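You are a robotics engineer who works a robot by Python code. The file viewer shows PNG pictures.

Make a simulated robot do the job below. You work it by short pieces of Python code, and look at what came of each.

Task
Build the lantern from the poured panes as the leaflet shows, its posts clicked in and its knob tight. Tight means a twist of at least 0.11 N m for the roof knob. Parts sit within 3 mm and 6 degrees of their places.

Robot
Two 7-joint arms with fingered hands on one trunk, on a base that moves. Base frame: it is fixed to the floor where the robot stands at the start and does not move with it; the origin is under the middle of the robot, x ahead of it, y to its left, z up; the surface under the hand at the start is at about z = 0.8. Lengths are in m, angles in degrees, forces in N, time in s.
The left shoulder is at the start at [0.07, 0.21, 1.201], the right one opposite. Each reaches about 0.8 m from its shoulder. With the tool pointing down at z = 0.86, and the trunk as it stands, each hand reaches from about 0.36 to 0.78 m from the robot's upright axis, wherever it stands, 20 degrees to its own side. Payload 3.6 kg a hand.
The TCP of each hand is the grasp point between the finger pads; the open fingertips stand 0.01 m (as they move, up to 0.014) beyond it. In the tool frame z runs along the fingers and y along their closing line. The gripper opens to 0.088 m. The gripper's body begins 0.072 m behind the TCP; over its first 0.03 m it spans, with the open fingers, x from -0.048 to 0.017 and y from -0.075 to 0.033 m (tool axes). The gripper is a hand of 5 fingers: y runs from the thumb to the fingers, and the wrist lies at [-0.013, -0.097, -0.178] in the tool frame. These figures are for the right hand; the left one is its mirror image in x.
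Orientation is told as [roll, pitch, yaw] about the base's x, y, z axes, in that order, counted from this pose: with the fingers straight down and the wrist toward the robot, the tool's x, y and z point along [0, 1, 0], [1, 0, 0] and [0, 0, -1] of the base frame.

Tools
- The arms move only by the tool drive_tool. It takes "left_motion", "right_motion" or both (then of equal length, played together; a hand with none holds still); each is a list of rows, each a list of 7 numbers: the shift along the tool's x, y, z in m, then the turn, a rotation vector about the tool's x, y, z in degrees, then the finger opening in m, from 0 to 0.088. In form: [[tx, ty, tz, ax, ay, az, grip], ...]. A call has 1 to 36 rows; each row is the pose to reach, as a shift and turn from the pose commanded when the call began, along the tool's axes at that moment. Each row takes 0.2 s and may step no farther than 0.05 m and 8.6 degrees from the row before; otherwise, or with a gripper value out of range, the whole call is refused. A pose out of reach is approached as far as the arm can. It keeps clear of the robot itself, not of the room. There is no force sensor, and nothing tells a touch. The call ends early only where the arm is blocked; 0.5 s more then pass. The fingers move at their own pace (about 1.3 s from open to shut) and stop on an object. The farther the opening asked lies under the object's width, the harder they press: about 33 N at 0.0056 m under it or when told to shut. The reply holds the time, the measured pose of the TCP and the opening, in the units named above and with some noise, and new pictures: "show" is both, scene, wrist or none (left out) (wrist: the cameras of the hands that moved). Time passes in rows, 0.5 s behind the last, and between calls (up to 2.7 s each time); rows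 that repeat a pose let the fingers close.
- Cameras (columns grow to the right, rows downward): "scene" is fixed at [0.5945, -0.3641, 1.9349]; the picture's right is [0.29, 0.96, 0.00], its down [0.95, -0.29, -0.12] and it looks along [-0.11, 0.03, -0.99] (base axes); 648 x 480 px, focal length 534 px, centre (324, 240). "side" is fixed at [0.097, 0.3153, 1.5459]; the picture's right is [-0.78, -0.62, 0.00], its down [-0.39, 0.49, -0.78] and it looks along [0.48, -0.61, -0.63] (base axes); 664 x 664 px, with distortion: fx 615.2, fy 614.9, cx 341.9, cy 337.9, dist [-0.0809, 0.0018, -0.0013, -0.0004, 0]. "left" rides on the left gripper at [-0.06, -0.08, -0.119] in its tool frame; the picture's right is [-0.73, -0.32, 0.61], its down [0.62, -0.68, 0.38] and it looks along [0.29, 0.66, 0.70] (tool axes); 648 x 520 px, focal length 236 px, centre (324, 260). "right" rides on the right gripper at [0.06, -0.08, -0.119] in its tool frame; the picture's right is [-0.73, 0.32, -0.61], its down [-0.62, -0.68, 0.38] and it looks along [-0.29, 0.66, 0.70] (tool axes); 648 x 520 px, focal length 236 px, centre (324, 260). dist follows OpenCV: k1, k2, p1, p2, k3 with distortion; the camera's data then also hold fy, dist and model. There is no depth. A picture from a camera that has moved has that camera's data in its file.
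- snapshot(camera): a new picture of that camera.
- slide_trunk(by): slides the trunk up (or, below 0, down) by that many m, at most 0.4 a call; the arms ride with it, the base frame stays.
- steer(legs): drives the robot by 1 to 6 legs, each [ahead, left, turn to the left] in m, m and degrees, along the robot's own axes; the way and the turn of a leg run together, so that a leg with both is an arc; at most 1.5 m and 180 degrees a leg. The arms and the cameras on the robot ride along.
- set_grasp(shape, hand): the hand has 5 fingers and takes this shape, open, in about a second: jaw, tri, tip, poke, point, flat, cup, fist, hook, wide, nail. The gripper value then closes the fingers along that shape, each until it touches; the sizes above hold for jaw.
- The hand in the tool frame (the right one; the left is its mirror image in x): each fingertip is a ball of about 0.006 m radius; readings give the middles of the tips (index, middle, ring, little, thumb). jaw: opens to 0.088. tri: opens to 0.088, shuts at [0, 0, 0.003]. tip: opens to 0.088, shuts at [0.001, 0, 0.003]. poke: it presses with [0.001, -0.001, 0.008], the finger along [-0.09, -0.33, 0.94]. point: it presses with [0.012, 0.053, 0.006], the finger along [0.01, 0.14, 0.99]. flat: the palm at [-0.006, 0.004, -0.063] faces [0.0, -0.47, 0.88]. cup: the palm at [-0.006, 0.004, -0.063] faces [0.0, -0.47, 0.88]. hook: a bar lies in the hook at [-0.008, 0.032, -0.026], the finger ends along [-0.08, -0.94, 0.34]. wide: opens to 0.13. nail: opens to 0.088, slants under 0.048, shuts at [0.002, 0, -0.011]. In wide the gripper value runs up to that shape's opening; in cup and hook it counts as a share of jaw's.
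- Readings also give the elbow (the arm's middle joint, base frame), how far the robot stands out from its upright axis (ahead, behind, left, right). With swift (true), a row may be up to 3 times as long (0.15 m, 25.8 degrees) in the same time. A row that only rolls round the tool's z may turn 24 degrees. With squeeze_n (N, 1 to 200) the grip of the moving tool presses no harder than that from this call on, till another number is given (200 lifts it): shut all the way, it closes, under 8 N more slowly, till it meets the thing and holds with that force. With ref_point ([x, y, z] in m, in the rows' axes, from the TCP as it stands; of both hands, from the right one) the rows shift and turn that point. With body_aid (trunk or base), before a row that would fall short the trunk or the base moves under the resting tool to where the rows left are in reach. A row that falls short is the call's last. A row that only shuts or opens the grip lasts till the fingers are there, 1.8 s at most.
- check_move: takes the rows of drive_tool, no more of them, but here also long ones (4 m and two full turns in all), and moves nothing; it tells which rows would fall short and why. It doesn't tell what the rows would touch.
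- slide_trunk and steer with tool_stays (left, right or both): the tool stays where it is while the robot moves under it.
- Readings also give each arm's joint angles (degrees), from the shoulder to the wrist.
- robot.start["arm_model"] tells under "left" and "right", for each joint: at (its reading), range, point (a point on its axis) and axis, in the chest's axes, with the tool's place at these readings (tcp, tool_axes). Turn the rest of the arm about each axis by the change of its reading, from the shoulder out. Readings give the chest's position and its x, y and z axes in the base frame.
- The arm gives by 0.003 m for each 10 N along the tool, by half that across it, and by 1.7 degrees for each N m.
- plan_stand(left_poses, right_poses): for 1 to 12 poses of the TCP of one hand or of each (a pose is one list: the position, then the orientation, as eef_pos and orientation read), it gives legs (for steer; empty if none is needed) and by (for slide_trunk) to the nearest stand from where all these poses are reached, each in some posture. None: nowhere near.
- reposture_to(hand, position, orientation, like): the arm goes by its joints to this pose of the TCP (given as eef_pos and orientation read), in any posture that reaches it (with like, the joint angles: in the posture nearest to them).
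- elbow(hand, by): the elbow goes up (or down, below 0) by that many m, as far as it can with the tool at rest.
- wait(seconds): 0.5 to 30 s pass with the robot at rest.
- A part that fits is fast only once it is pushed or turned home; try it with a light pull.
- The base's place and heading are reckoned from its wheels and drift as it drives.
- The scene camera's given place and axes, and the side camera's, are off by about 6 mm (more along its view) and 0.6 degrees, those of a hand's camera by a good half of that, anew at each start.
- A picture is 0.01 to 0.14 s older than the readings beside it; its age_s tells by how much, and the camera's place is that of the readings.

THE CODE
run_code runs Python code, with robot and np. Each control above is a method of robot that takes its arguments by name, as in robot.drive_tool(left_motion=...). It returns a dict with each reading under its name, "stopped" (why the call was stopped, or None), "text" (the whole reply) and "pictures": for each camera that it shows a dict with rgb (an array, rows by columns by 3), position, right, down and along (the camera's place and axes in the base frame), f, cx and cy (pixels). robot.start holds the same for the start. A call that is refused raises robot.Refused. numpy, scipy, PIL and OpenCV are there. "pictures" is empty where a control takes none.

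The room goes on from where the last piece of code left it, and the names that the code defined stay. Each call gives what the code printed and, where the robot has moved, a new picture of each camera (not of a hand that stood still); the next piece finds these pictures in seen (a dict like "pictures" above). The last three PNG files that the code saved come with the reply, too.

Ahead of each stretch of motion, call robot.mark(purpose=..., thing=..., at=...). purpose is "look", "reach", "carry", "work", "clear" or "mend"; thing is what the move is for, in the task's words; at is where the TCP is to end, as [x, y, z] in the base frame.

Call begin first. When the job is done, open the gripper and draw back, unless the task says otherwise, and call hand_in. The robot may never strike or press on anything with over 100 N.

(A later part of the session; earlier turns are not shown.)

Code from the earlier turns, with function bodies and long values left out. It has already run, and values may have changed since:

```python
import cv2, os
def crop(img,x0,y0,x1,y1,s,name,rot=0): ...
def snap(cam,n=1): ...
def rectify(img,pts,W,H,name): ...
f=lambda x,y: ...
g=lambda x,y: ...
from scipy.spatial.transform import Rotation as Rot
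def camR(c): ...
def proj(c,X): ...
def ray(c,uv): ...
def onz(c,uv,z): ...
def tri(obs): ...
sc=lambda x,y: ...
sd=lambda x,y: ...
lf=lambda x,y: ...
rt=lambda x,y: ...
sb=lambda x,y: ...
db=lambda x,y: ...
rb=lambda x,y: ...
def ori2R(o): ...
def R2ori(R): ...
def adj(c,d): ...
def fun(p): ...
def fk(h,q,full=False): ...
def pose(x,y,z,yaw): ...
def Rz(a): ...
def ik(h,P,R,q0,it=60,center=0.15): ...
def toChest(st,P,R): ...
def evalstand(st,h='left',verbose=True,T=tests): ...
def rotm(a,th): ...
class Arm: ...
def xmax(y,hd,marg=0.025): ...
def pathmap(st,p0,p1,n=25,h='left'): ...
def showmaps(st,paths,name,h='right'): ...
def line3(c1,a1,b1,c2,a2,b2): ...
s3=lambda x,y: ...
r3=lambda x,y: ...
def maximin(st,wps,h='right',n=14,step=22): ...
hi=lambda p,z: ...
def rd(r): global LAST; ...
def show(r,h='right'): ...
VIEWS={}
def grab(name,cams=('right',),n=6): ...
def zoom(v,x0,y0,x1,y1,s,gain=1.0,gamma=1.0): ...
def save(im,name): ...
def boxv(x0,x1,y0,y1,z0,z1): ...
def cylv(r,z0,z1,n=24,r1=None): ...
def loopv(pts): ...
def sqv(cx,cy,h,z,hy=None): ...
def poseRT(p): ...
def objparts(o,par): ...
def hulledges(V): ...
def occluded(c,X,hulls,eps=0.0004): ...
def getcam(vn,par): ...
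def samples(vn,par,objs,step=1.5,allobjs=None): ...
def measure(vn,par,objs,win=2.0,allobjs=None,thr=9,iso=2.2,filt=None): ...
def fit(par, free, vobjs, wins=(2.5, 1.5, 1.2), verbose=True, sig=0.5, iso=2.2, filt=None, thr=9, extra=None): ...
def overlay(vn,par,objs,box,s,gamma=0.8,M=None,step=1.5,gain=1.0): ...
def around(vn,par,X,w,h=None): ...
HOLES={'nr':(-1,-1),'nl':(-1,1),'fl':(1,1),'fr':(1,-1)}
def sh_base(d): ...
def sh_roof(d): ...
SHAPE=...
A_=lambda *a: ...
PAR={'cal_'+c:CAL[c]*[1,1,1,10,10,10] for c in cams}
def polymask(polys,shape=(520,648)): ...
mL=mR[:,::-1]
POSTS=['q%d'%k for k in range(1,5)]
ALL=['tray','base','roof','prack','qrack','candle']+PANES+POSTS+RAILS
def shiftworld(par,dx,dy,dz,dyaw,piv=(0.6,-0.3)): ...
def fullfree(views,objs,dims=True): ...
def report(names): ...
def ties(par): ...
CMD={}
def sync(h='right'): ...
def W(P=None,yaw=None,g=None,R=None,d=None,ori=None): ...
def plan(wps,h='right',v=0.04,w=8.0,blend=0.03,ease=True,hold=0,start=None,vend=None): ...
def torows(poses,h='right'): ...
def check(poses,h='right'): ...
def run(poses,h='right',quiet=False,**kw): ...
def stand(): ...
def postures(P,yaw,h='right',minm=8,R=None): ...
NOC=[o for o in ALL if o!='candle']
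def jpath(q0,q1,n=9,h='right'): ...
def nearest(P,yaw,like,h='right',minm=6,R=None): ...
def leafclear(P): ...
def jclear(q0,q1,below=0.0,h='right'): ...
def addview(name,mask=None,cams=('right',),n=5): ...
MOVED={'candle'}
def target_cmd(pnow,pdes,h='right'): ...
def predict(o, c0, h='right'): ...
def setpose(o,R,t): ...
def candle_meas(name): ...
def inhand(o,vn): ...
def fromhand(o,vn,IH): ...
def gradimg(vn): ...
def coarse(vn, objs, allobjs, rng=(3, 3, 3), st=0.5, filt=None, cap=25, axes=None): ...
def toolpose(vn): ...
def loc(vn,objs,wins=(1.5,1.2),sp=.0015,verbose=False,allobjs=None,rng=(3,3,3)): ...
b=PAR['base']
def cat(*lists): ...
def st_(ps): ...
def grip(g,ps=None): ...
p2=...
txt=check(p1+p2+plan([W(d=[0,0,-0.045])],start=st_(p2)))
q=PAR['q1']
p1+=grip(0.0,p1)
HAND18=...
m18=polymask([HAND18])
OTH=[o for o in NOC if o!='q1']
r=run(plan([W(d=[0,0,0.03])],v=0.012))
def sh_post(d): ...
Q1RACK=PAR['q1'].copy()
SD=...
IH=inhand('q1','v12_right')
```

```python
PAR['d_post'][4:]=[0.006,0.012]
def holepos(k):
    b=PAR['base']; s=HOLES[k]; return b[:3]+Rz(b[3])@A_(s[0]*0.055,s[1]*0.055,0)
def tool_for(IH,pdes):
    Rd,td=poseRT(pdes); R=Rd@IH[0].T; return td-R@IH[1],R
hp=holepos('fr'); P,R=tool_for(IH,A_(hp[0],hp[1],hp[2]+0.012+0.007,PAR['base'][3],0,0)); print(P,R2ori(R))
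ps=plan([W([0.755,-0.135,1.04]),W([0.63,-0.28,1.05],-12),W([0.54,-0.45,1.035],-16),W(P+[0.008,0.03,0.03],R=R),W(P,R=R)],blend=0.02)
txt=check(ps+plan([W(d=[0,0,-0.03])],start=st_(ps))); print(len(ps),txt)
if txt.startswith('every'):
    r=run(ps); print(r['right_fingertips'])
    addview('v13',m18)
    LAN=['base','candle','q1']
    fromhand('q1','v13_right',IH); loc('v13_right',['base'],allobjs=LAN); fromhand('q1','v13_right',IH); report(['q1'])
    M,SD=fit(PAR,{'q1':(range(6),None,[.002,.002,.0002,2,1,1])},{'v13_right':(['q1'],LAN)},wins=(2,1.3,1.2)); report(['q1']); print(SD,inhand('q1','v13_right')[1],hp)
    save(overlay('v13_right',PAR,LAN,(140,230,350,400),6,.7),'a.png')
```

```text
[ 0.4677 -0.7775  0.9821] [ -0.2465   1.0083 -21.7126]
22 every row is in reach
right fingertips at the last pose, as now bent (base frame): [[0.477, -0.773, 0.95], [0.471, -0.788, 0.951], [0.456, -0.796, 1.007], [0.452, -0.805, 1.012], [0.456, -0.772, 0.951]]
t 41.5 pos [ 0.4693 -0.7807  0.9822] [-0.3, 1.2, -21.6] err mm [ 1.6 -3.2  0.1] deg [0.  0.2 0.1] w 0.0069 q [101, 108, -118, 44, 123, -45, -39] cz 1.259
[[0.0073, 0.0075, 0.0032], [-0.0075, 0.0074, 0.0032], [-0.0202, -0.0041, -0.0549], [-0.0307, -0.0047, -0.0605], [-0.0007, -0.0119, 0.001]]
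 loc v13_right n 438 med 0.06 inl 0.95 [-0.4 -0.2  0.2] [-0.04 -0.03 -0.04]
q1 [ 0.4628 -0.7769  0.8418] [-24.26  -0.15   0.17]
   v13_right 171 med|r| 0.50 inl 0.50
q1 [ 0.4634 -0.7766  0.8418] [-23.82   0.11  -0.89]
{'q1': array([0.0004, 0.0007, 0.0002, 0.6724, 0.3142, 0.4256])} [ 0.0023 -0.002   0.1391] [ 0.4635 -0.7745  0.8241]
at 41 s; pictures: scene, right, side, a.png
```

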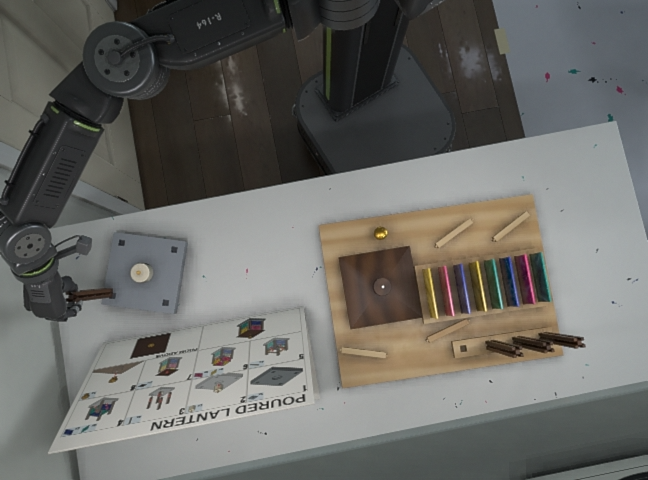

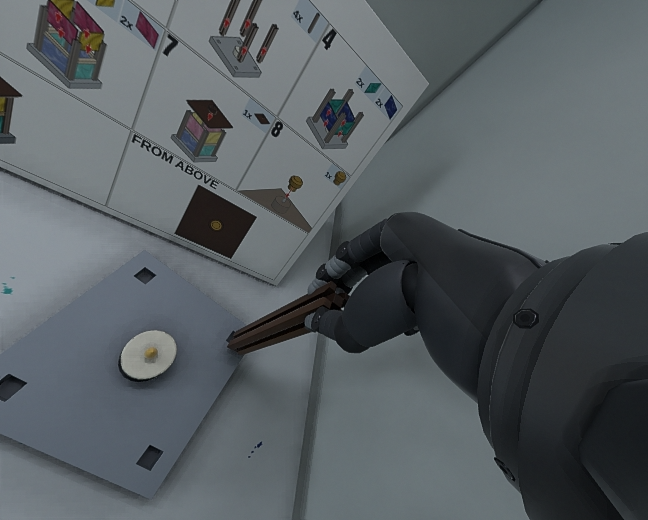

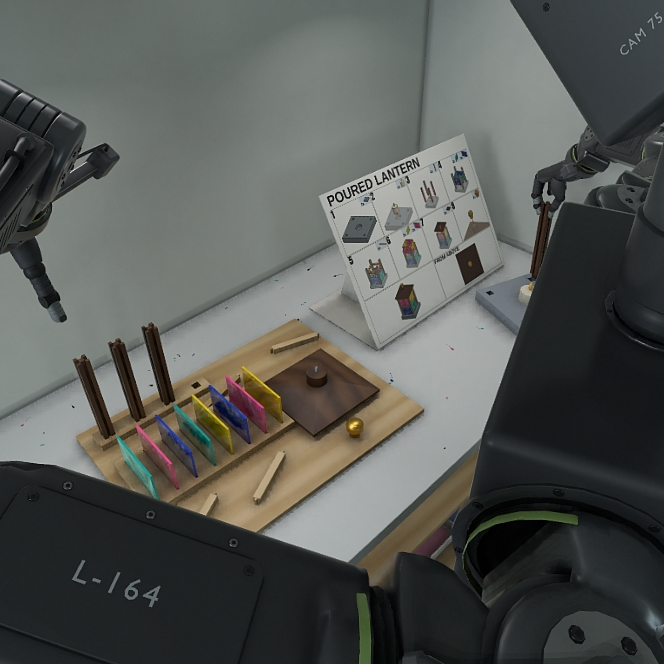

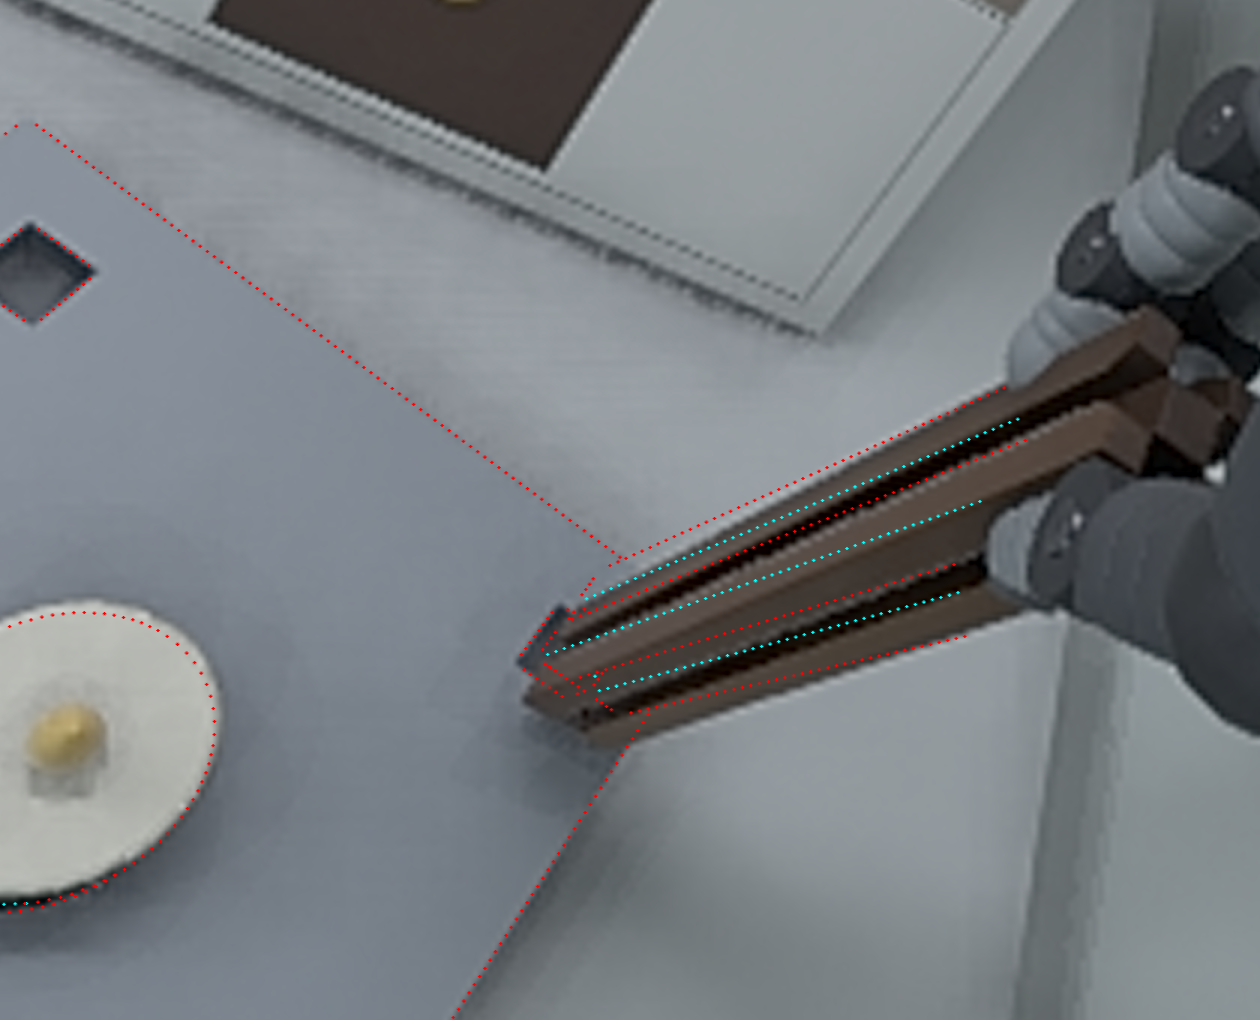

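```python
lib4=r'''
def coarse_held(o,vn,allobjs,piv,Rax,rots=((-6,6,.5),(-6,6,.5),(0,0,1)),trs=((0,),(0,),(0,)),cap=25,filt=None):
    S,c=samples(vn,PAR,[o],step=2.0,allobjs=allobjs); S=[s for s in S if s['o']==o and (filt is None or filt(s))]
    parts=objparts(o,PAR)
    X=np.array([parts[s['pi']][1][s['a']]*(1-s['t'])+parts[s['pi']][1][s['b']]*s['t'] for s in S])
    w=np.array([1.0 if s['sil'] else 0.5 for s in S])
    tg=np.array([s['tg'] for s in S]); nn=np.c_[-tg[:,1],tg[:,0]].astype(np.float32); gx,gy=gradimg(vn)
    g=[np.arange(a,b+1e-6,s) for a,b,s in rots]+[np.array(t,float)*1e-3 for t in trs]
    Gd=np.array(np.meshgrid(*g,indexing='ij')).reshape(6,-1).T; scs=[]
    for k in range(0,len(Gd),4000):
        Gk=Gd[k:k+4000]
        Rm=Rot.from_rotvec(np.radians(Gk[:,:3])@Rax.T).as_matrix()
        Y=np.einsum('kij,nj->kni',Rm,X-piv)+piv+(Gk[:,3:]@Rax.T)[:,None]
        uv=proj(c,Y.reshape(-1,3)).reshape(len(Gk),len(X),2).astype(np.float32)-0.5
        a=cv2.remap(gx,uv[...,0],uv[...,1],cv2.INTER_LINEAR); b=cv2.remap(gy,uv[...,0],uv[...,1],cv2.INTER_LINEAR)
        m=np.linalg.norm(a*nn[None,:,0,None]+b*nn[None,:,1,None],axis=2)
        scs.append((cap*np.tanh(m/cap))@w/w.sum())
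    sc=np.concatenate(scs); i=sc.argmax()
    Rm=Rot.from_rotvec(Rax@np.radians(Gd[i,:3])).as_matrix(); Rp,tp=poseRT(PAR[o])
    setpose(o,Rm@Rp,Rm@(tp-piv)+piv+Rax@Gd[i,3:])
    return Gd[i],sc[i]
def stats(M):
    return {vn:(len(v),round(float(np.median(np.abs([s['r'] for s in v]))),2),round(float(np.mean(np.abs([s['r'] for s in v])<0.5)),2)) for vn,v in M.items()}
'''
exec(lib4); open('lib4.py','w').write(lib4)
grab('v13',('side','scene'),5)
VIEWS['v13_side']['mask']=polymask([[(560,200),(664,0),(664,664),(470,664),(480,440),(534,280),(548,262)],[(520,150),(664,150),(664,216),(520,216)]],(664,664))
VIEWS['v13_scene']['mask']=polymask([[(0,0),(170,0),(80,170),(95,240),(80,292),(82,320),(0,330)]],(480,648))
fromhand('q1','v13_right',IH); Pt,Rt=toolpose('v13_right')
print(coarse_held('q1','v13_right',LAN,Pt,Rt,trs=((-1,0,1),(-1,0,1),(0,))))
M,SD=fit(PAR,{'q1':(range(6),None,[.002,.002,.0002,2,1,1])},{'v13_right':(['q1'],LAN)},wins=(1.5,1.3,1.2)); report(['q1']); print(SD,inhand('q1','v13_right')[1])
for v in ('v13_side','v13_scene'): loc(v,['base'],allobjs=LAN,rng=(0,0,0))
M,SD=fit(PAR,{'q1':(range(6),None,[.002,.002,.001,2,1,1])},{v:(['q1'],LAN) for v in ('v13_right','v13_side','v13_scene')},wins=(1.5,1.3,1.2)); report(['q1']); print(SD,inhand('q1','v13_right')[1])
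save(np.hstack([overlay('v13_right',PAR,LAN,(215,275,350,365),6,.7),overlay('v13_side',PAR,LAN,(515,200,560,290),6,.7),overlay('v13_scene',PAR,LAN,(60,265,130,325),9,.7)]),'a.png')
```

```text
(array([ 2.5  ,  0.   ,  0.   , -0.001,  0.   ,  0.   ]), np.float64(18.930236711158408))
   v13_right 378 med|r| 0.10 inl 0.93
q1 [ 0.4569 -0.775   0.8422] [-20.68  -0.15   2.49]
{'q1': array([0.0001, 0.0002, 0.0002, 0.3232, 0.169 , 0.2248])} [ 0.0014 -0.0087  0.1389]
 loc v13_side n 143 med 0.07 inl 0.96 [ 0.2 -0.2  0.1] [-0.01 -0.   -0.01]
 loc v13_scene n 251 med 0.13 inl 0.94 [-0.  -0.  -0.1] [ 0.   -0.   -0.01]
   v13_right 382 med|r| 0.11 inl 0.96
   v13_side 186 med|r| 0.15 inl 0.87
   v13_scene 63 med|r| 0.09 inl 0.92
q1 [ 0.4567 -0.7746  0.8427] [-20.39   0.22   3.01]
{'q1': array([0.0001, 0.0002, 0.0007, 0.291 , 0.132 , 0.1622])} [ 0.0017 -0.0091  0.1384]
at 41 s; pictures: a.png
```

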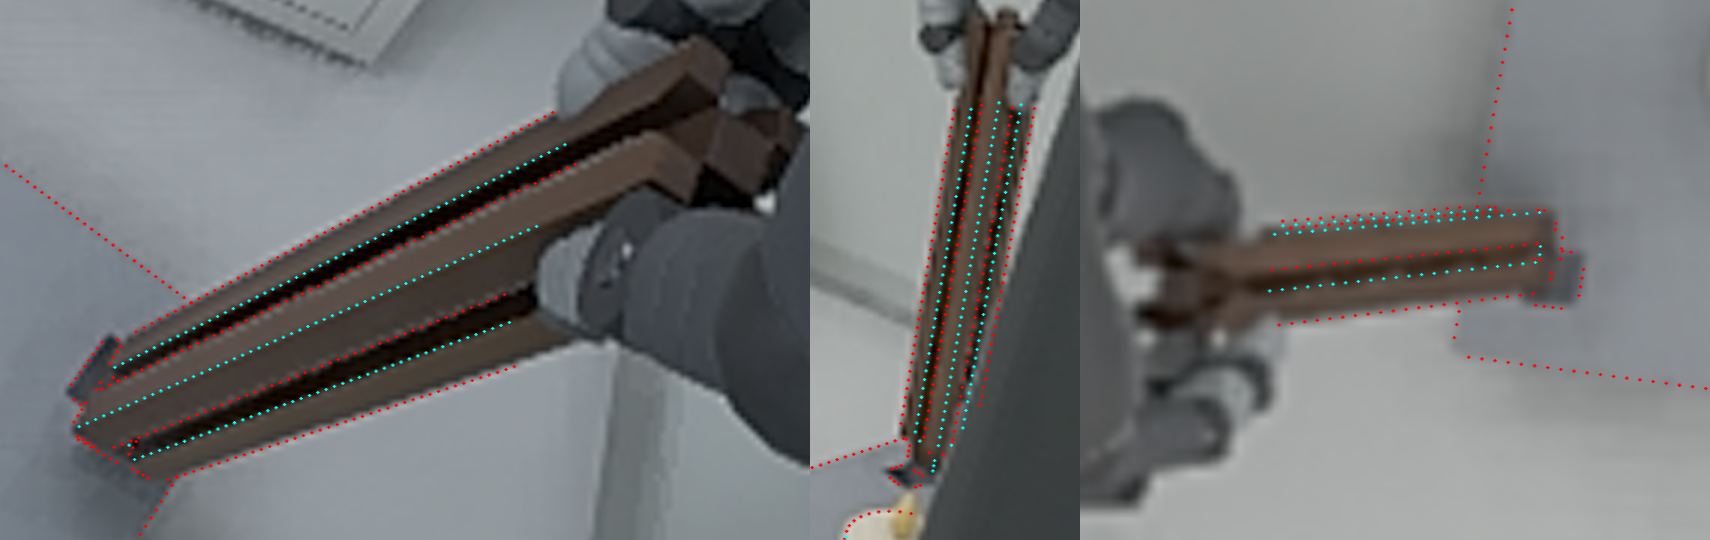

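```python
SIDE_M=VIEWS['v13_side']['mask']
CNT=[14]
def newname():
    CNT[0]+=1; return 'v%d'%CNT[0]
def relbase(o,ref):
    p=PAR[o]; b=PAR['base']; Rp,tp=poseRT(p); d=Rz(b[3]).T@(tp-ref); zz=Rz(b[3]).T@Rp[:,2]
    return np.round(d*1000,2),'yaw %.1f'%(((p[3]-b[3]+45)%90)-45),'lean(top toward x,y)',np.round(np.degrees(zz[:2]),2)
def post_meas(o,k,LAN,rng=2,fixed=('scene',),zs=.0004):
    global IH,VN
    n=newname(); addview(n,m18,('right',)+tuple(fixed),n=4); VN=vn=n+'_right'
    fromhand(o,vn,IH); loc(vn,['base'],allobjs=LAN); fromhand(o,vn,IH); Pt,Rt=toolpose(vn)
    g,s=coarse_held(o,vn,LAN,Pt,Rt,rots=((-rng,rng,.3),(-rng,rng,.3),(0,0,1)),trs=((-1,0,1),(-1,0,1),(0,)))
    vs=[vn]
    for c in fixed:
        v=n+'_'+c; VIEWS[v]['mask']=SIDE_M if c=='side' else None; PAR['v_'+v]=PAR['v_v13_'+c].copy(); vs.append(v)
    M,SD=fit(PAR,{o:(range(6),None,[.002,.002,zs,2,1,1])},{vn:([o],LAN)},wins=(1.5,1.2),verbose=False)
    M,SD=fit(PAR,{o:(range(6),None,[.002,.002,zs,2,1,1])},{v:([o],LAN) for v in vs},wins=(1.3,1.2),verbose=False)
    IH=inhand(o,vn); print(' post',*relbase(o,holepos(k)),'inhand',np.round(IH[1]*1000,1),stats(M),'tool-cmd',np.round((Pt-CMD['right']['P'])*1000,1))
IH=inhand('q1','v13_right')
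hp=holepos('fr'); P,R=target_cmd(PAR['q1'],A_(hp[0],hp[1],hp[2]+0.012+0.003,PAR['base'][3],0,0))
r=run(plan([W(P,R=R)],v=0.004,w=2,hold=1))
post_meas('q1','fr',LAN,fixed=('scene','side'))
```

```text
t 42.8 pos [ 0.4681 -0.7759  0.9786] [-0.5, -1.9, -25.5] err mm [ 0.3 -1.1 -0.4] deg [-0.1  0.1  0.2] w 0.007 q [97, 112, -116, 53, 119, -37, -31] cz 1.259
 loc v15_right n 444 med 0.08 inl 0.95 [-0.6  1.1  0.4] [-0.05 -0.05 -0.08]
 post [-0.16  0.79 15.84] yaw -2.1 lean(top toward x,y) [-0.25  0.39] inhand [  1.   -9.  138.3] {'v15_right': (369, 0.09, 0.96), 'v15_scene': (82, 0.18, 0.87), 'v15_side': (205, 0.13, 0.92)} tool-cmd [-0.  -0.6 -0.5]
at 43 s; pictures: scene, right, side
```

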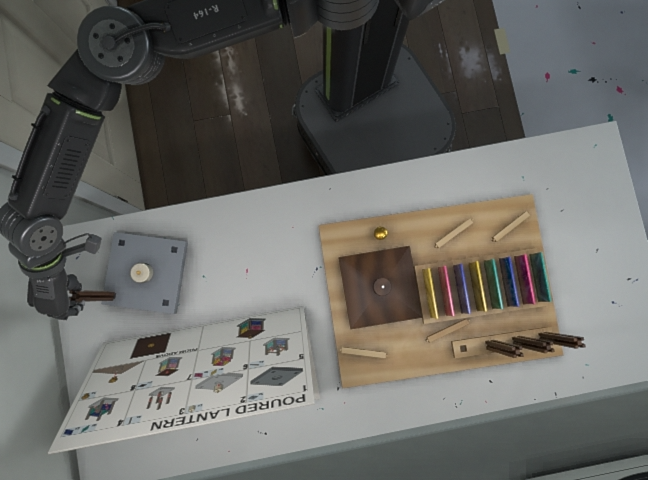

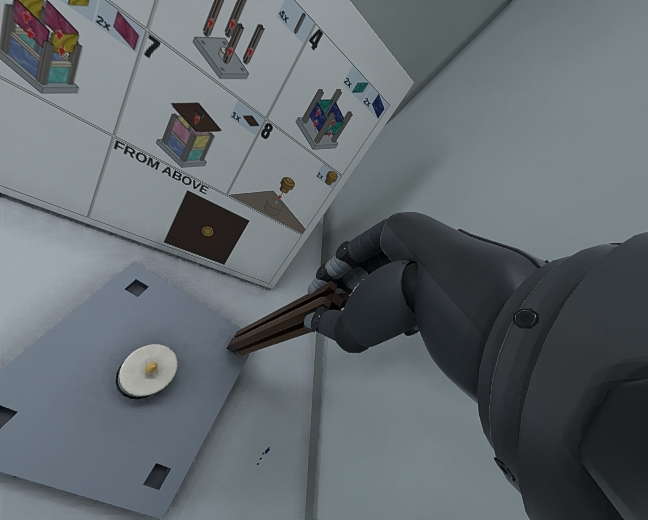

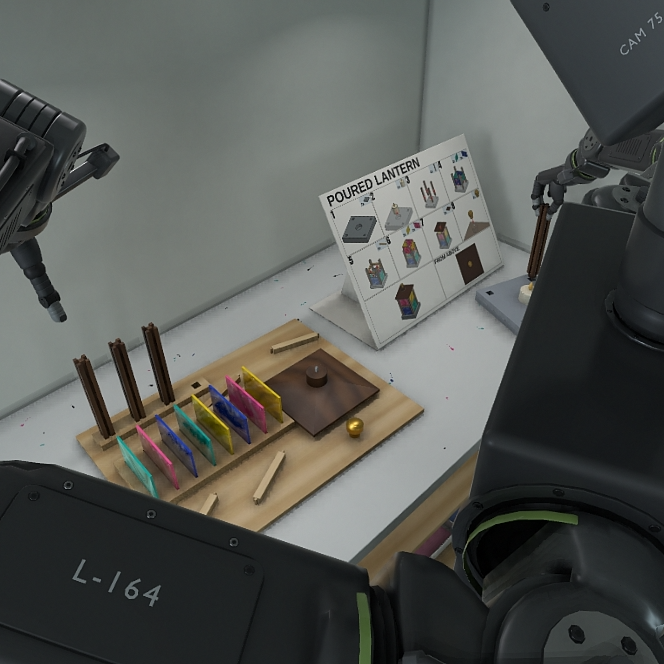

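```python
P,R=target_cmd(PAR['q1'],A_(hp[0],hp[1],hp[2]+0.012+0.002,PAR['base'][3]-0.4,0,0))
ps=plan([W(P,R=R)],hold=1); ps+=plan([W(d=[0,0,-0.0045])],v=0.0016,ease=False,start=st_(ps))
r=run(ps)
post_meas('q1','fr',LAN,fixed=('scene','side'),zs=.001)
```

```text
t 44.2 pos [ 0.4675 -0.777   0.9711] [0.1, -1.7, -24.0] err mm [-0.3 -0.5 -1.5] deg [ 0.1 -0.   0. ] w 0.007 q [101, 111, -119, 50, 122, -39, -36] cz 1.259
 loc v16_right n 443 med 0.08 inl 0.99 [-0.  -0.2  0.4] [-0.05 -0.01  0.04]
 post [-0.1   0.27  9.08] yaw -0.6 lean(top toward x,y) [-0.14  0.18] inhand [  0.4  -8.7 138.1] {'v16_right': (370, 0.09, 0.96), 'v16_scene': (93, 0.23, 0.73), 'v16_side': (204, 0.13, 0.93)} tool-cmd [-0.1  0.2 -1.1]
at 44 s; pictures: scene, right, side
```

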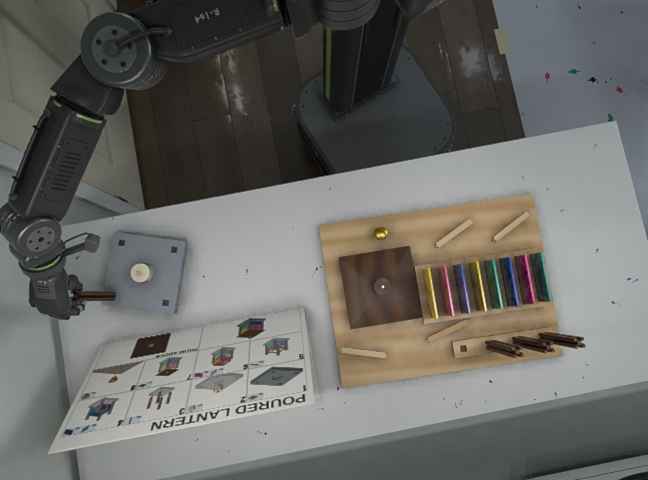

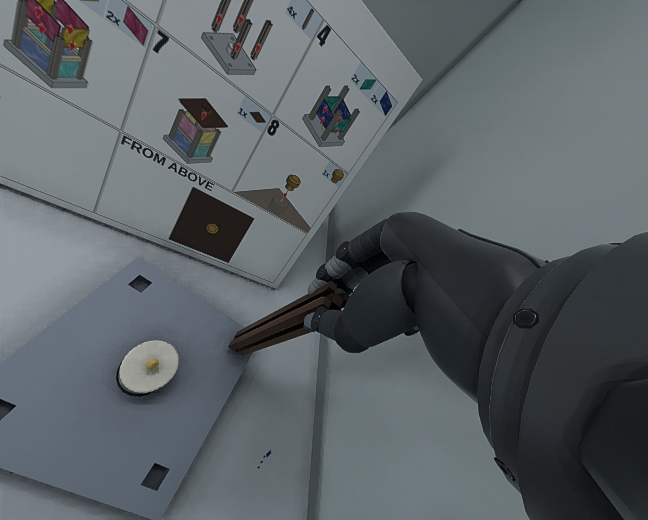

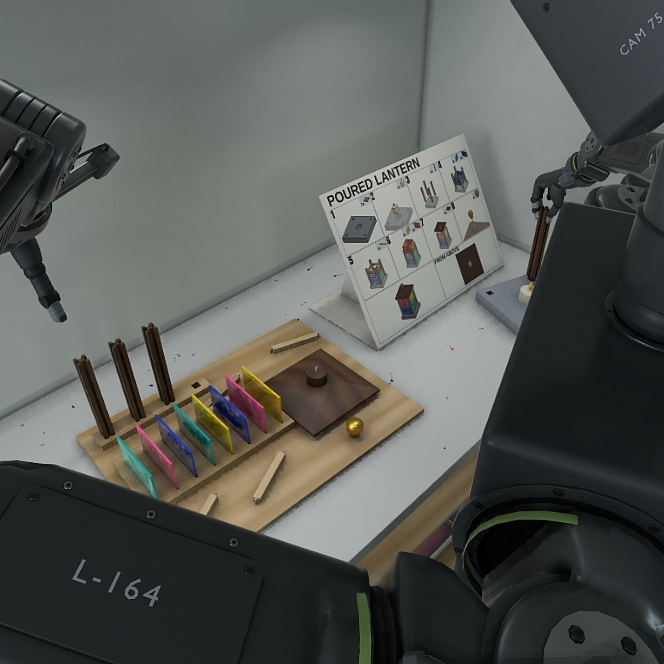

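```python
robot.mark(purpose='work',thing='post',at=list(CMD['right']['P']+[0,0,-0.013]))
r=run(plan([W(d=[0,0,-0.0125])],v=0.003,ease=False,hold=1)); print(r['right_fingertips'])
V16=VN
post_meas('q1','fr',LAN,fixed=('scene','side'),zs=.003)
save(np.hstack([zoom(VIEWS[V16],215,270,355,365,5,1,.7),zoom(VIEWS[VN],215,270,355,365,5,1,.7)]),'a.png')
```

```text
t 45.6 pos [ 0.4672 -0.7757  0.9634] [0.1, -1.7, -24.0] err mm [-0.6  0.8  3.3] deg [ 0.1 -0.   0. ] w 0.0071 q [104, 110, -123, 48, 124, -38, -38] cz 1.2599
[[0.0073, 0.0075, 0.0032], [-0.0063, 0.0067, 0.0018], [-0.0202, -0.0041, -0.0549], [-0.0307, -0.0047, -0.0605], [0.0006, -0.0132, 0.0008]]
 loc v17_right n 419 med 0.09 inl 0.97 [0.2 0.8 0.6] [-0.07  0.02 -0.07]
 post [-0.28  0.14  1.63] yaw -1.5 lean(top toward x,y) [-0.12  0.22] inhand [  0.1  -8.7 136.8] {'v17_right': (365, 0.13, 0.99), 'v17_scene': (91, 0.11, 0.88), 'v17_side': (205, 0.12, 0.94)} tool-cmd [-0.7  0.2  2.6]
at 46 s; pictures: scene, right, side, a.png
```

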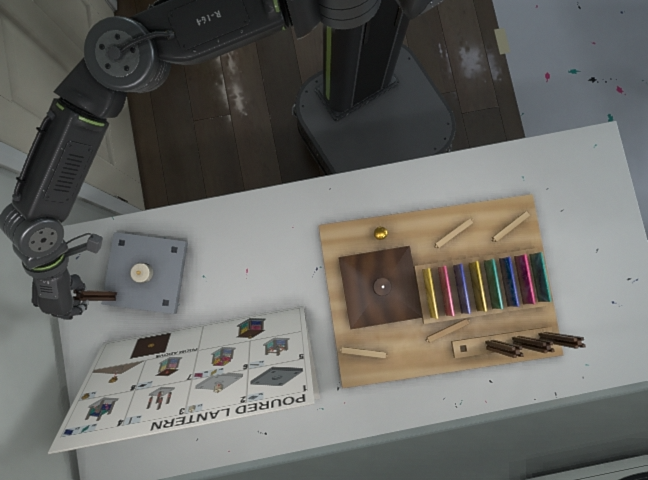

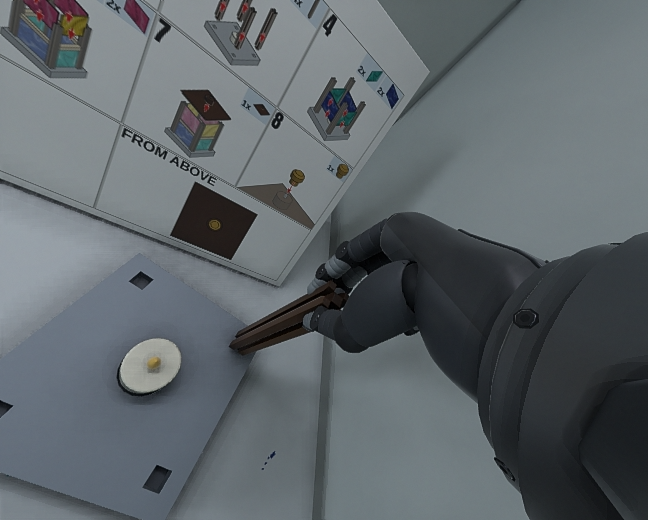

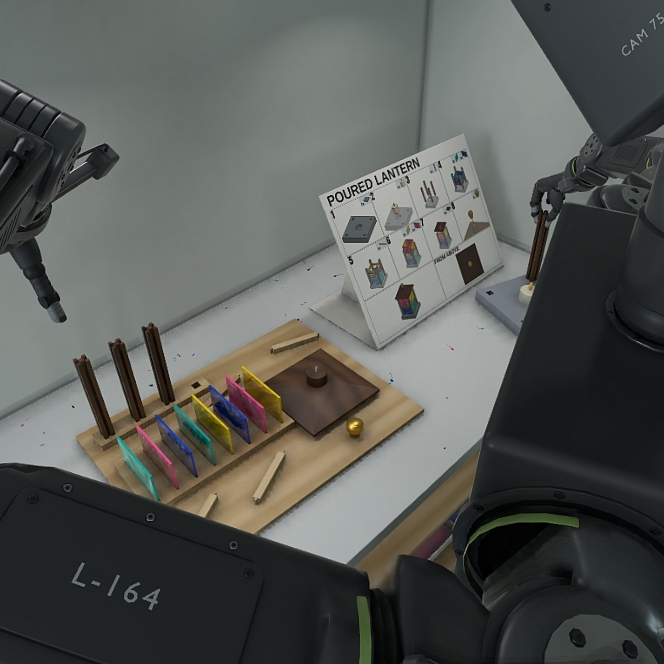

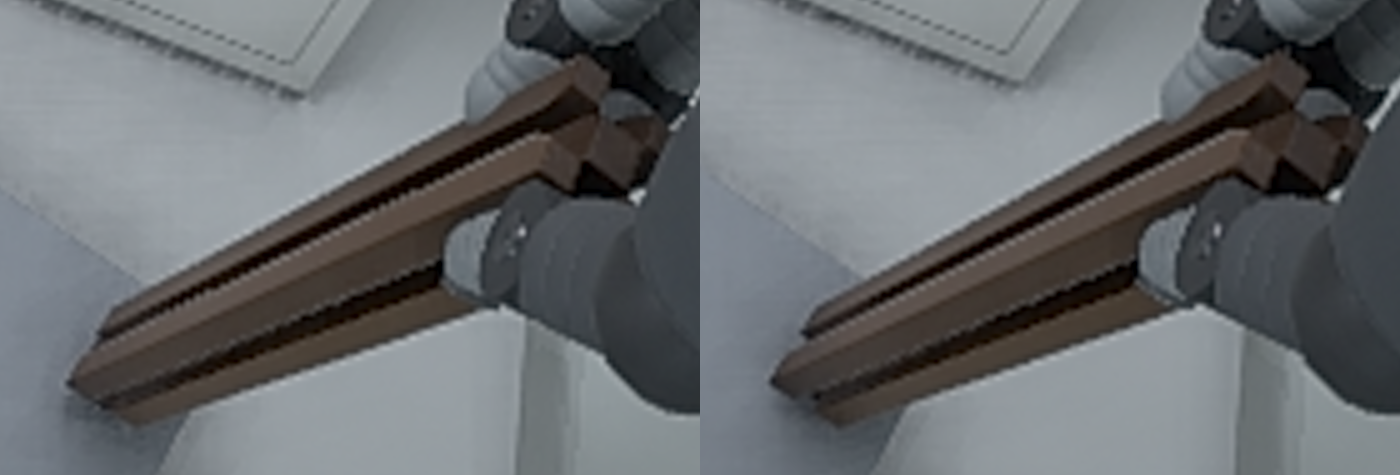

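```python
V17=VN
r=run(plan([W(d=[0,0,-0.006])],v=0.002,ease=False,hold=1)); print(r['right_fingertips'])
post_meas('q1','fr',LAN,fixed=('scene','side'),zs=.003)
save(np.hstack([zoom(VIEWS[V17],215,270,355,365,5,1,.7),zoom(VIEWS[VN],215,270,355,365,5,1,.7)]),'a.png')
```

```text
t 46.8 pos [ 0.4684 -0.7758  0.9628] [0.1, -1.8, -24.0] err mm [0.6 0.7 8.7] deg [ 0.1 -0.1  0. ] w 0.0074 q [106, 109, -125, 46, 125, -38, -39] cz 1.26
[[0.0074, 0.0069, 0.0021], [-0.0063, 0.0067, 0.0018], [-0.0202, -0.0041, -0.0549], [-0.0307, -0.0047, -0.0605], [0.0009, -0.0128, 0.0009]]
 loc v18_right n 422 med 0.09 inl 0.98 [-0.9  0.1 -0.2] [-0.11 -0.03 -0.  ]
 post [-0.29  0.03  1.71] yaw -1.4 lean(top toward x,y) [-0.07  0.25] inhand [ -0.2  -9.3 135.5] {'v18_right': (366, 0.11, 0.98), 'v18_scene': (88, 0.11, 0.91), 'v18_side': (203, 0.12, 0.94)} tool-cmd [-0.1  0.4  7.4]
at 47 s; pictures: scene, side, a.png
```

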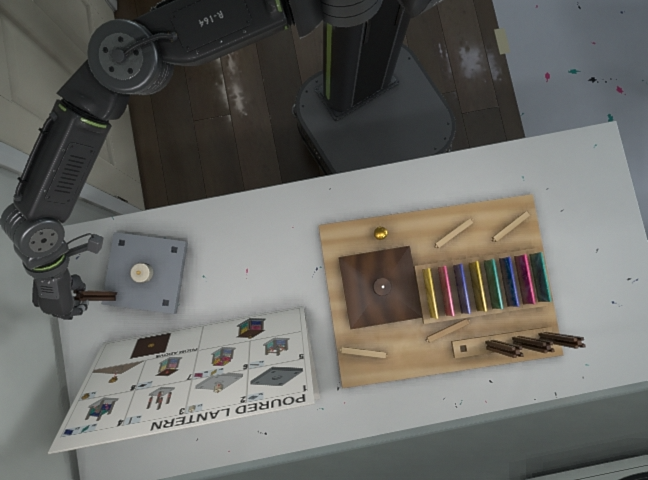

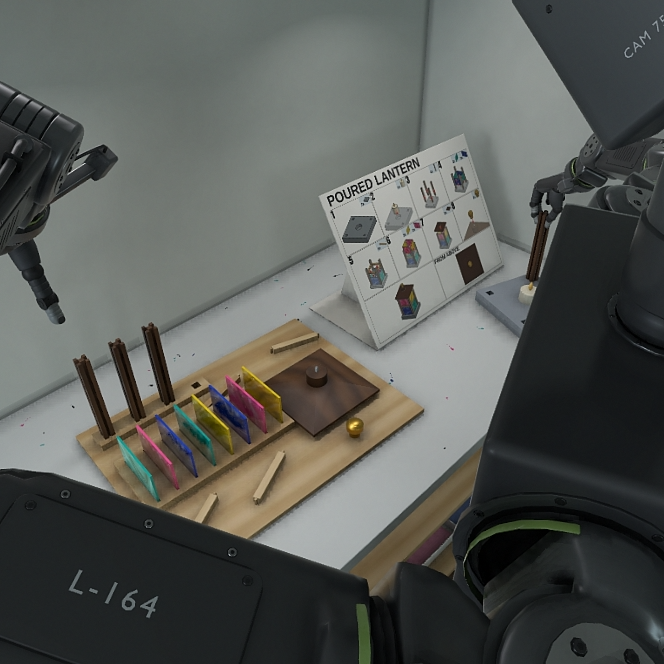

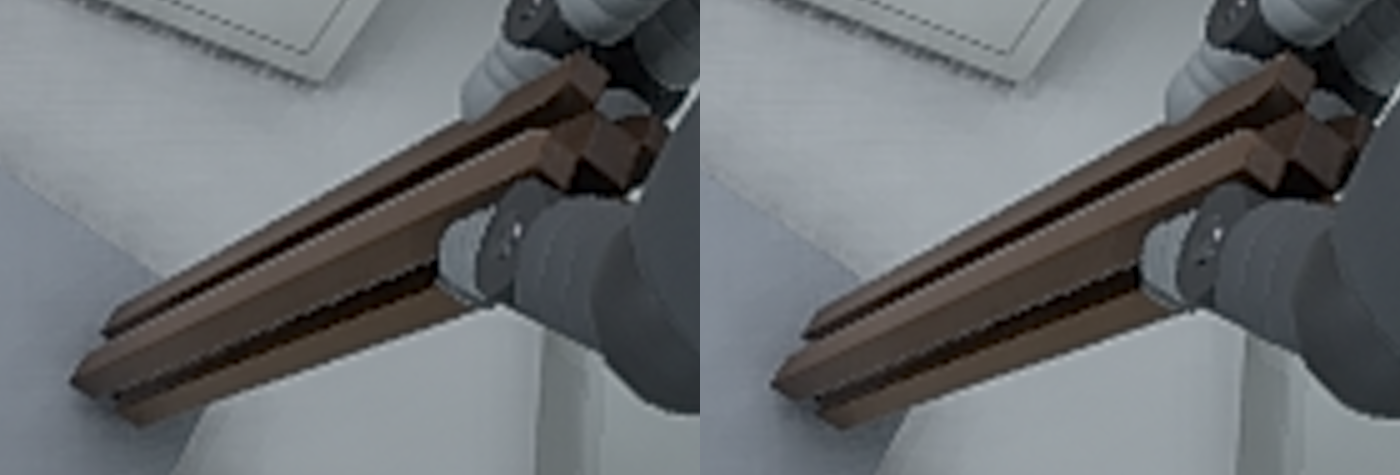

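```python
def sh_post(d):
    a,g,c,H,pg,pl,g2,hc,Hc=d; out=[]
    for sx in(-1,1):
        for sy in (-1,1):
            V=[[sx*x,sy*y,z] for z in (0,H-hc) for x in (g,a) for y in (g,a)]+[[sx*x,sy*y,H] for x in (g2,a) for y in (g2,a)]
            out.append(('solid',np.array(V)))
    return out+[('solid',boxv(-c,c,-c,c,0,Hc)),('solid',boxv(-pg,pg,-pg,pg,-pl,0))]
SHAPE['post']=sh_post; PAR['d_post']=np.r_[PAR['d_post'][:6],0.004,0.008,0.159]; PAR['d_post'][3]=0.159
Q1NOW=PAR['q1'].copy(); PAR['q1']=Q1RACK.copy()
vs=['v2_right','v3_right','v4_right','v10_right','v1_left']
fr={'d_post':([0,1,2,3,6,7,8],None,.002)}
for o in POSTS: fr[o]=([0,1,3,4,5],None,[.001,.001,1,.3,.3])
M,SD=fit(PAR,fr,{v:(POSTS,NOC) for v in vs},wins=(2.5,2,1.5,1.2,1.2)); report(['d_post']+POSTS); print(SD['d_post'])
save(np.hstack([overlay('v4_right',PAR,POSTS,(285,15,385,115),7,.6),overlay('v10_right',PAR,POSTS,(25,115,125,215),7,.6)]),'a.png')
Q1RACK=PAR['q1'].copy(); PAR['q1']=Q1NOW.copy()
```

```text
v2_right 2176 med|r| 0.20 inl 0.85
   v3_right 1258 med|r| 0.20 inl 0.91
   v4_right 1732 med|r| 0.14 inl 0.80
   v10_right 1706 med|r| 0.18 inl 0.84
   v1_left 1022 med|r| 0.17 inl 0.91
d_post [  8.97   2.08   5.26 158.86   6.    12.     5.57   7.51 159.11]
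q1 [ 0.7736 -0.1207  0.8206] [-8.01  0.02  0.02]
q2 [ 0.7818 -0.0662  0.8206] [-8.54  0.04  0.03]
q3 [ 0.7899 -0.0119  0.8206] [-9.17  0.13  0.01]
q4 [0.7981 0.0425 0.8207] [-9.3   0.07  0.06]
[0.     0.     0.0001 0.     0.0001 0.0001 0.    ]
at 47 s; pictures: a.png
```

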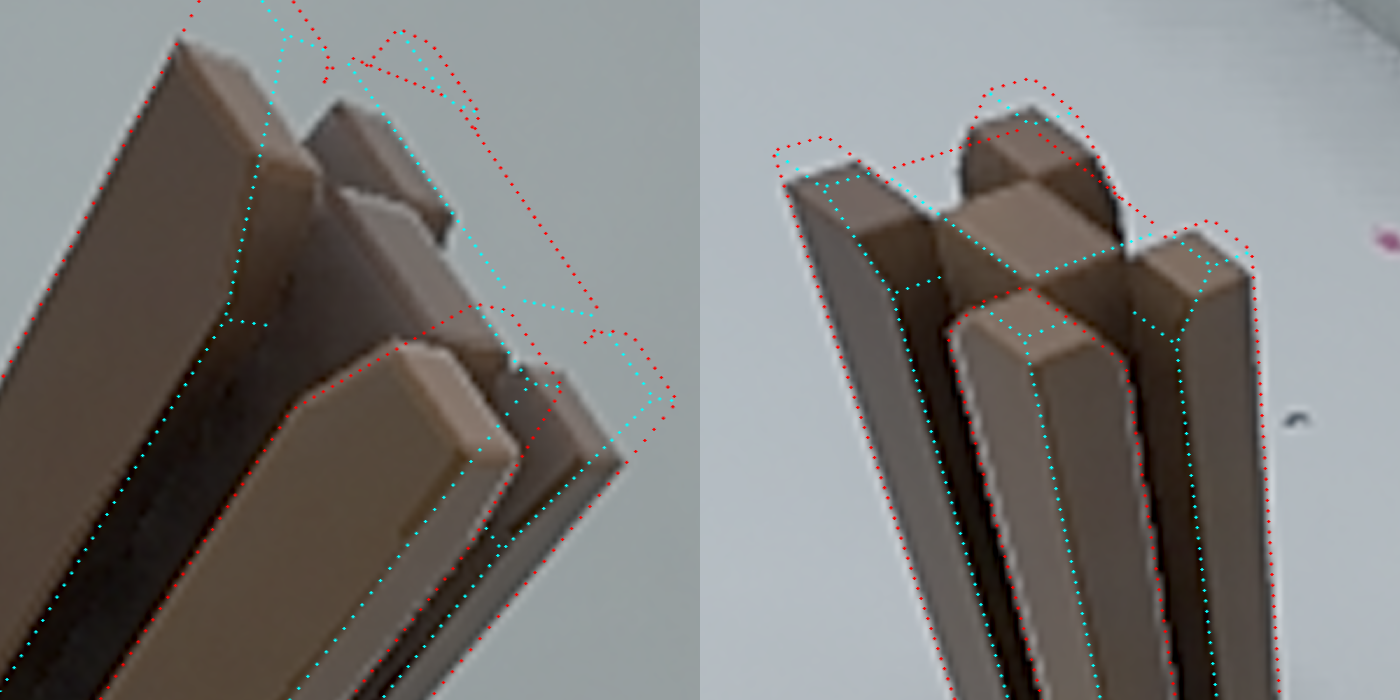

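```python
PAR['q1']=Q1RACK.copy(); PAR['d_post'][[2,3,6,7,8]]=[0.004,0.156,0.0042,0.005,0.156]
M,SD=fit(PAR,fr,{v:(POSTS,NOC) for v in vs},wins=(2.5,2,1.5,1.2,1.2),verbose=False); report(['d_post']+POSTS); print(stats(M))
im1=overlay('v4_right',PAR,POSTS,(285,15,385,115),5,.6)
Q1RACK=PAR['q1'].copy()
HAND18T=[(648,228),(600,240),(550,256),(500,232),(460,222),(415,207),(388,210),(345,226),(318,262),(306,284),(309,292),(316,290),(328,279),(338,279),(341,289),(349,292),(346,304),(338,311),(322,306),(304,311),(300,316),(300,335),(322,356),(362,362),(420,336),(478,400),(520,520),(648,520)]
m18=polymask([HAND18T])
for vn,p0,al in [('v11_right',A_(0.7734,-0.1205,0.8206,-11.5,0.08,-1.29),ALL),('v16_right',Q1NOW+[0,0,.0075,0,0,0],LAN),('v17_right',Q1NOW,LAN),('v18_right',Q1NOW,LAN)]:
    VIEWS[vn]['mask']=m18; PAR['q1']=p0.copy()
    M,SD=fit(PAR,{'q1':(range(6),None,[.002,.002,.002,2,1,1])},{vn:(['q1'],al)},wins=(2,1.5,1.2,1.2),verbose=False,thr=5)
    print(vn,PAR['q1'],relbase('q1',holepos('fr')) if al is LAN else '',stats(M),SD['q1'][:3]*1000,inhand('q1',vn)[1])
save(np.hstack([im1,overlay('v18_right',PAR,LAN,(215,270,355,370),5,.6)]),'a.png')
```

```text
d_post [  8.96   2.09   3.58 155.88   6.    12.     4.02   4.91 155.93]
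q1 [ 0.7736 -0.1207  0.8206] [-8.04  0.02  0.03]
q2 [ 0.7818 -0.0662  0.8206] [-8.52  0.04  0.03]
q3 [ 0.7899 -0.0119  0.8206] [-8.98  0.04  0.09]
q4 [0.7981 0.0425 0.8207] [-9.2   0.06  0.06]
{'v2_right': (2281, 0.2, 0.85), 'v3_right': (1310, 0.18, 0.95), 'v4_right': (1907, 0.15, 0.82), 'v10_right': (1915, 0.16, 0.89), 'v1_left': (1068, 0.13, 0.95)}
v11_right [  0.7733  -0.1204   0.8213 -11.5578   0.1333  -1.2083]  {'v11_right': (452, 0.14, 0.94)} [0.1645 0.1714 0.4906] [ 0.001  -0.0006  0.1384]
v16_right [  0.4636  -0.7743   0.8336 -24.5343   0.1239   0.3186] (array([-0.02,  0.27,  9.48]), 'yaw -0.2', 'lean(top toward x,y)', array([ 0.32, -0.12])) {'v16_right': (487, 0.13, 0.94)} [0.1333 0.2097 0.461 ] [ 0.0004 -0.0087  0.1377]
v17_right [  0.4634  -0.7744   0.8255 -25.5035  -0.1978  -0.07  ] (array([-0.16,  0.08,  1.39]), 'yaw -1.2', 'lean(top toward x,y)', array([-0.07,  0.2 ])) {'v17_right': (481, 0.14, 0.97)} [0.1315 0.2044 0.4803] [ 0.0001 -0.0086  0.137 ]
v18_right [  0.4633  -0.7745   0.8254 -25.502   -0.2158  -0.0207] (array([-0.15, -0.04,  1.34]), 'yaw -1.2', 'lean(top toward x,y)', array([-0.02,  0.22])) {'v18_right': (484, 0.12, 0.96)} [0.125  0.1952 0.4672] [-0.0003 -0.0092  0.1359]
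at 47 s; pictures: a.png
```

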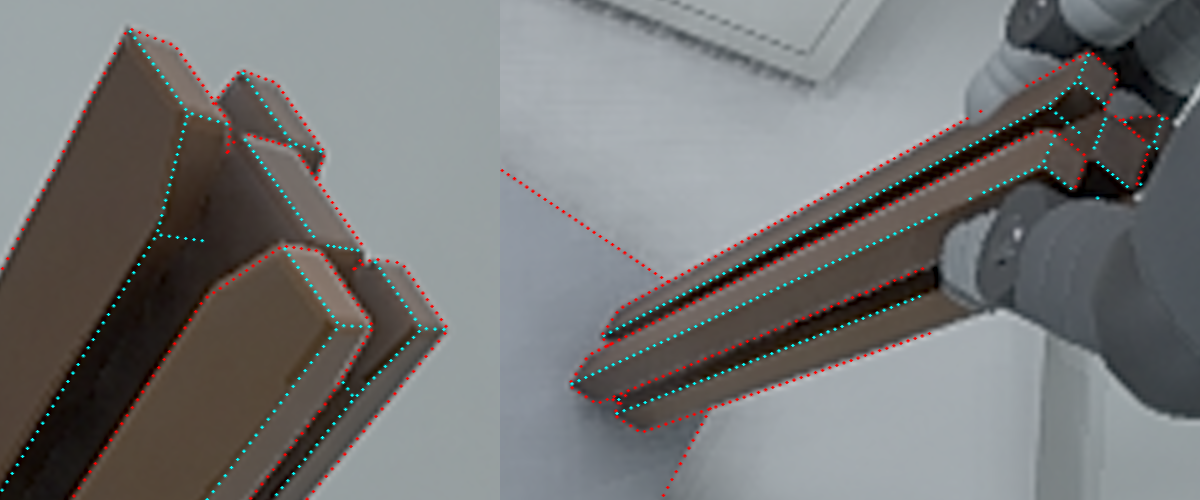

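```python
V18=VN
r=run(plan([W(d=[0,0,0.0125])],v=0.004,ease=False,hold=1)); print(r['right_fingertips'])
post_meas('q1','fr',LAN,fixed=('scene','side'),zs=.003)
def diffim(a,b,box,s):
    A1=zoom(VIEWS[a],*box,s,1,.7).astype(int); B1=zoom(VIEWS[b],*box,s,1,.7).astype(int)
    return np.hstack([A1,B1,np.clip(128+(B1-A1)*2,0,255)]).astype(np.uint8)
save(diffim(V18.replace('right','side'),VN.replace('right','side'),(470,200,560,335),5),'a.png')
```

```text
t 48.1 pos [ 0.4681 -0.7775  0.9643] [0.2, -1.5, -24.0] err mm [ 0.3 -1.  -2.3] deg [0.3 0.1 0. ] w 0.0065 q [103, 111, -122, 49, 123, -38, -37] cz 1.2579
[[0.0074, 0.0069, 0.0021], [-0.0063, 0.0067, 0.0018], [-0.0202, -0.0041, -0.0549], [-0.0307, -0.0047, -0.0605], [0.0013, -0.0134, 0.0008]]
 loc v19_right n 423 med 0.09 inl 0.98 [-1.2  0.2 -0.3] [-0.05 -0.1  -0.05]
 post [-0.1  -0.02  1.17] yaw -1.2 lean(top toward x,y) [0.02 0.04] inhand [  0.5  -8.4 137.8] {'v19_right': (474, 0.13, 0.96), 'v19_scene': (103, 0.22, 0.86), 'v19_side': (192, 0.13, 0.91)} tool-cmd [-0.5 -0.4 -3.4]
at 48 s; pictures: scene, left, side, a.png
```

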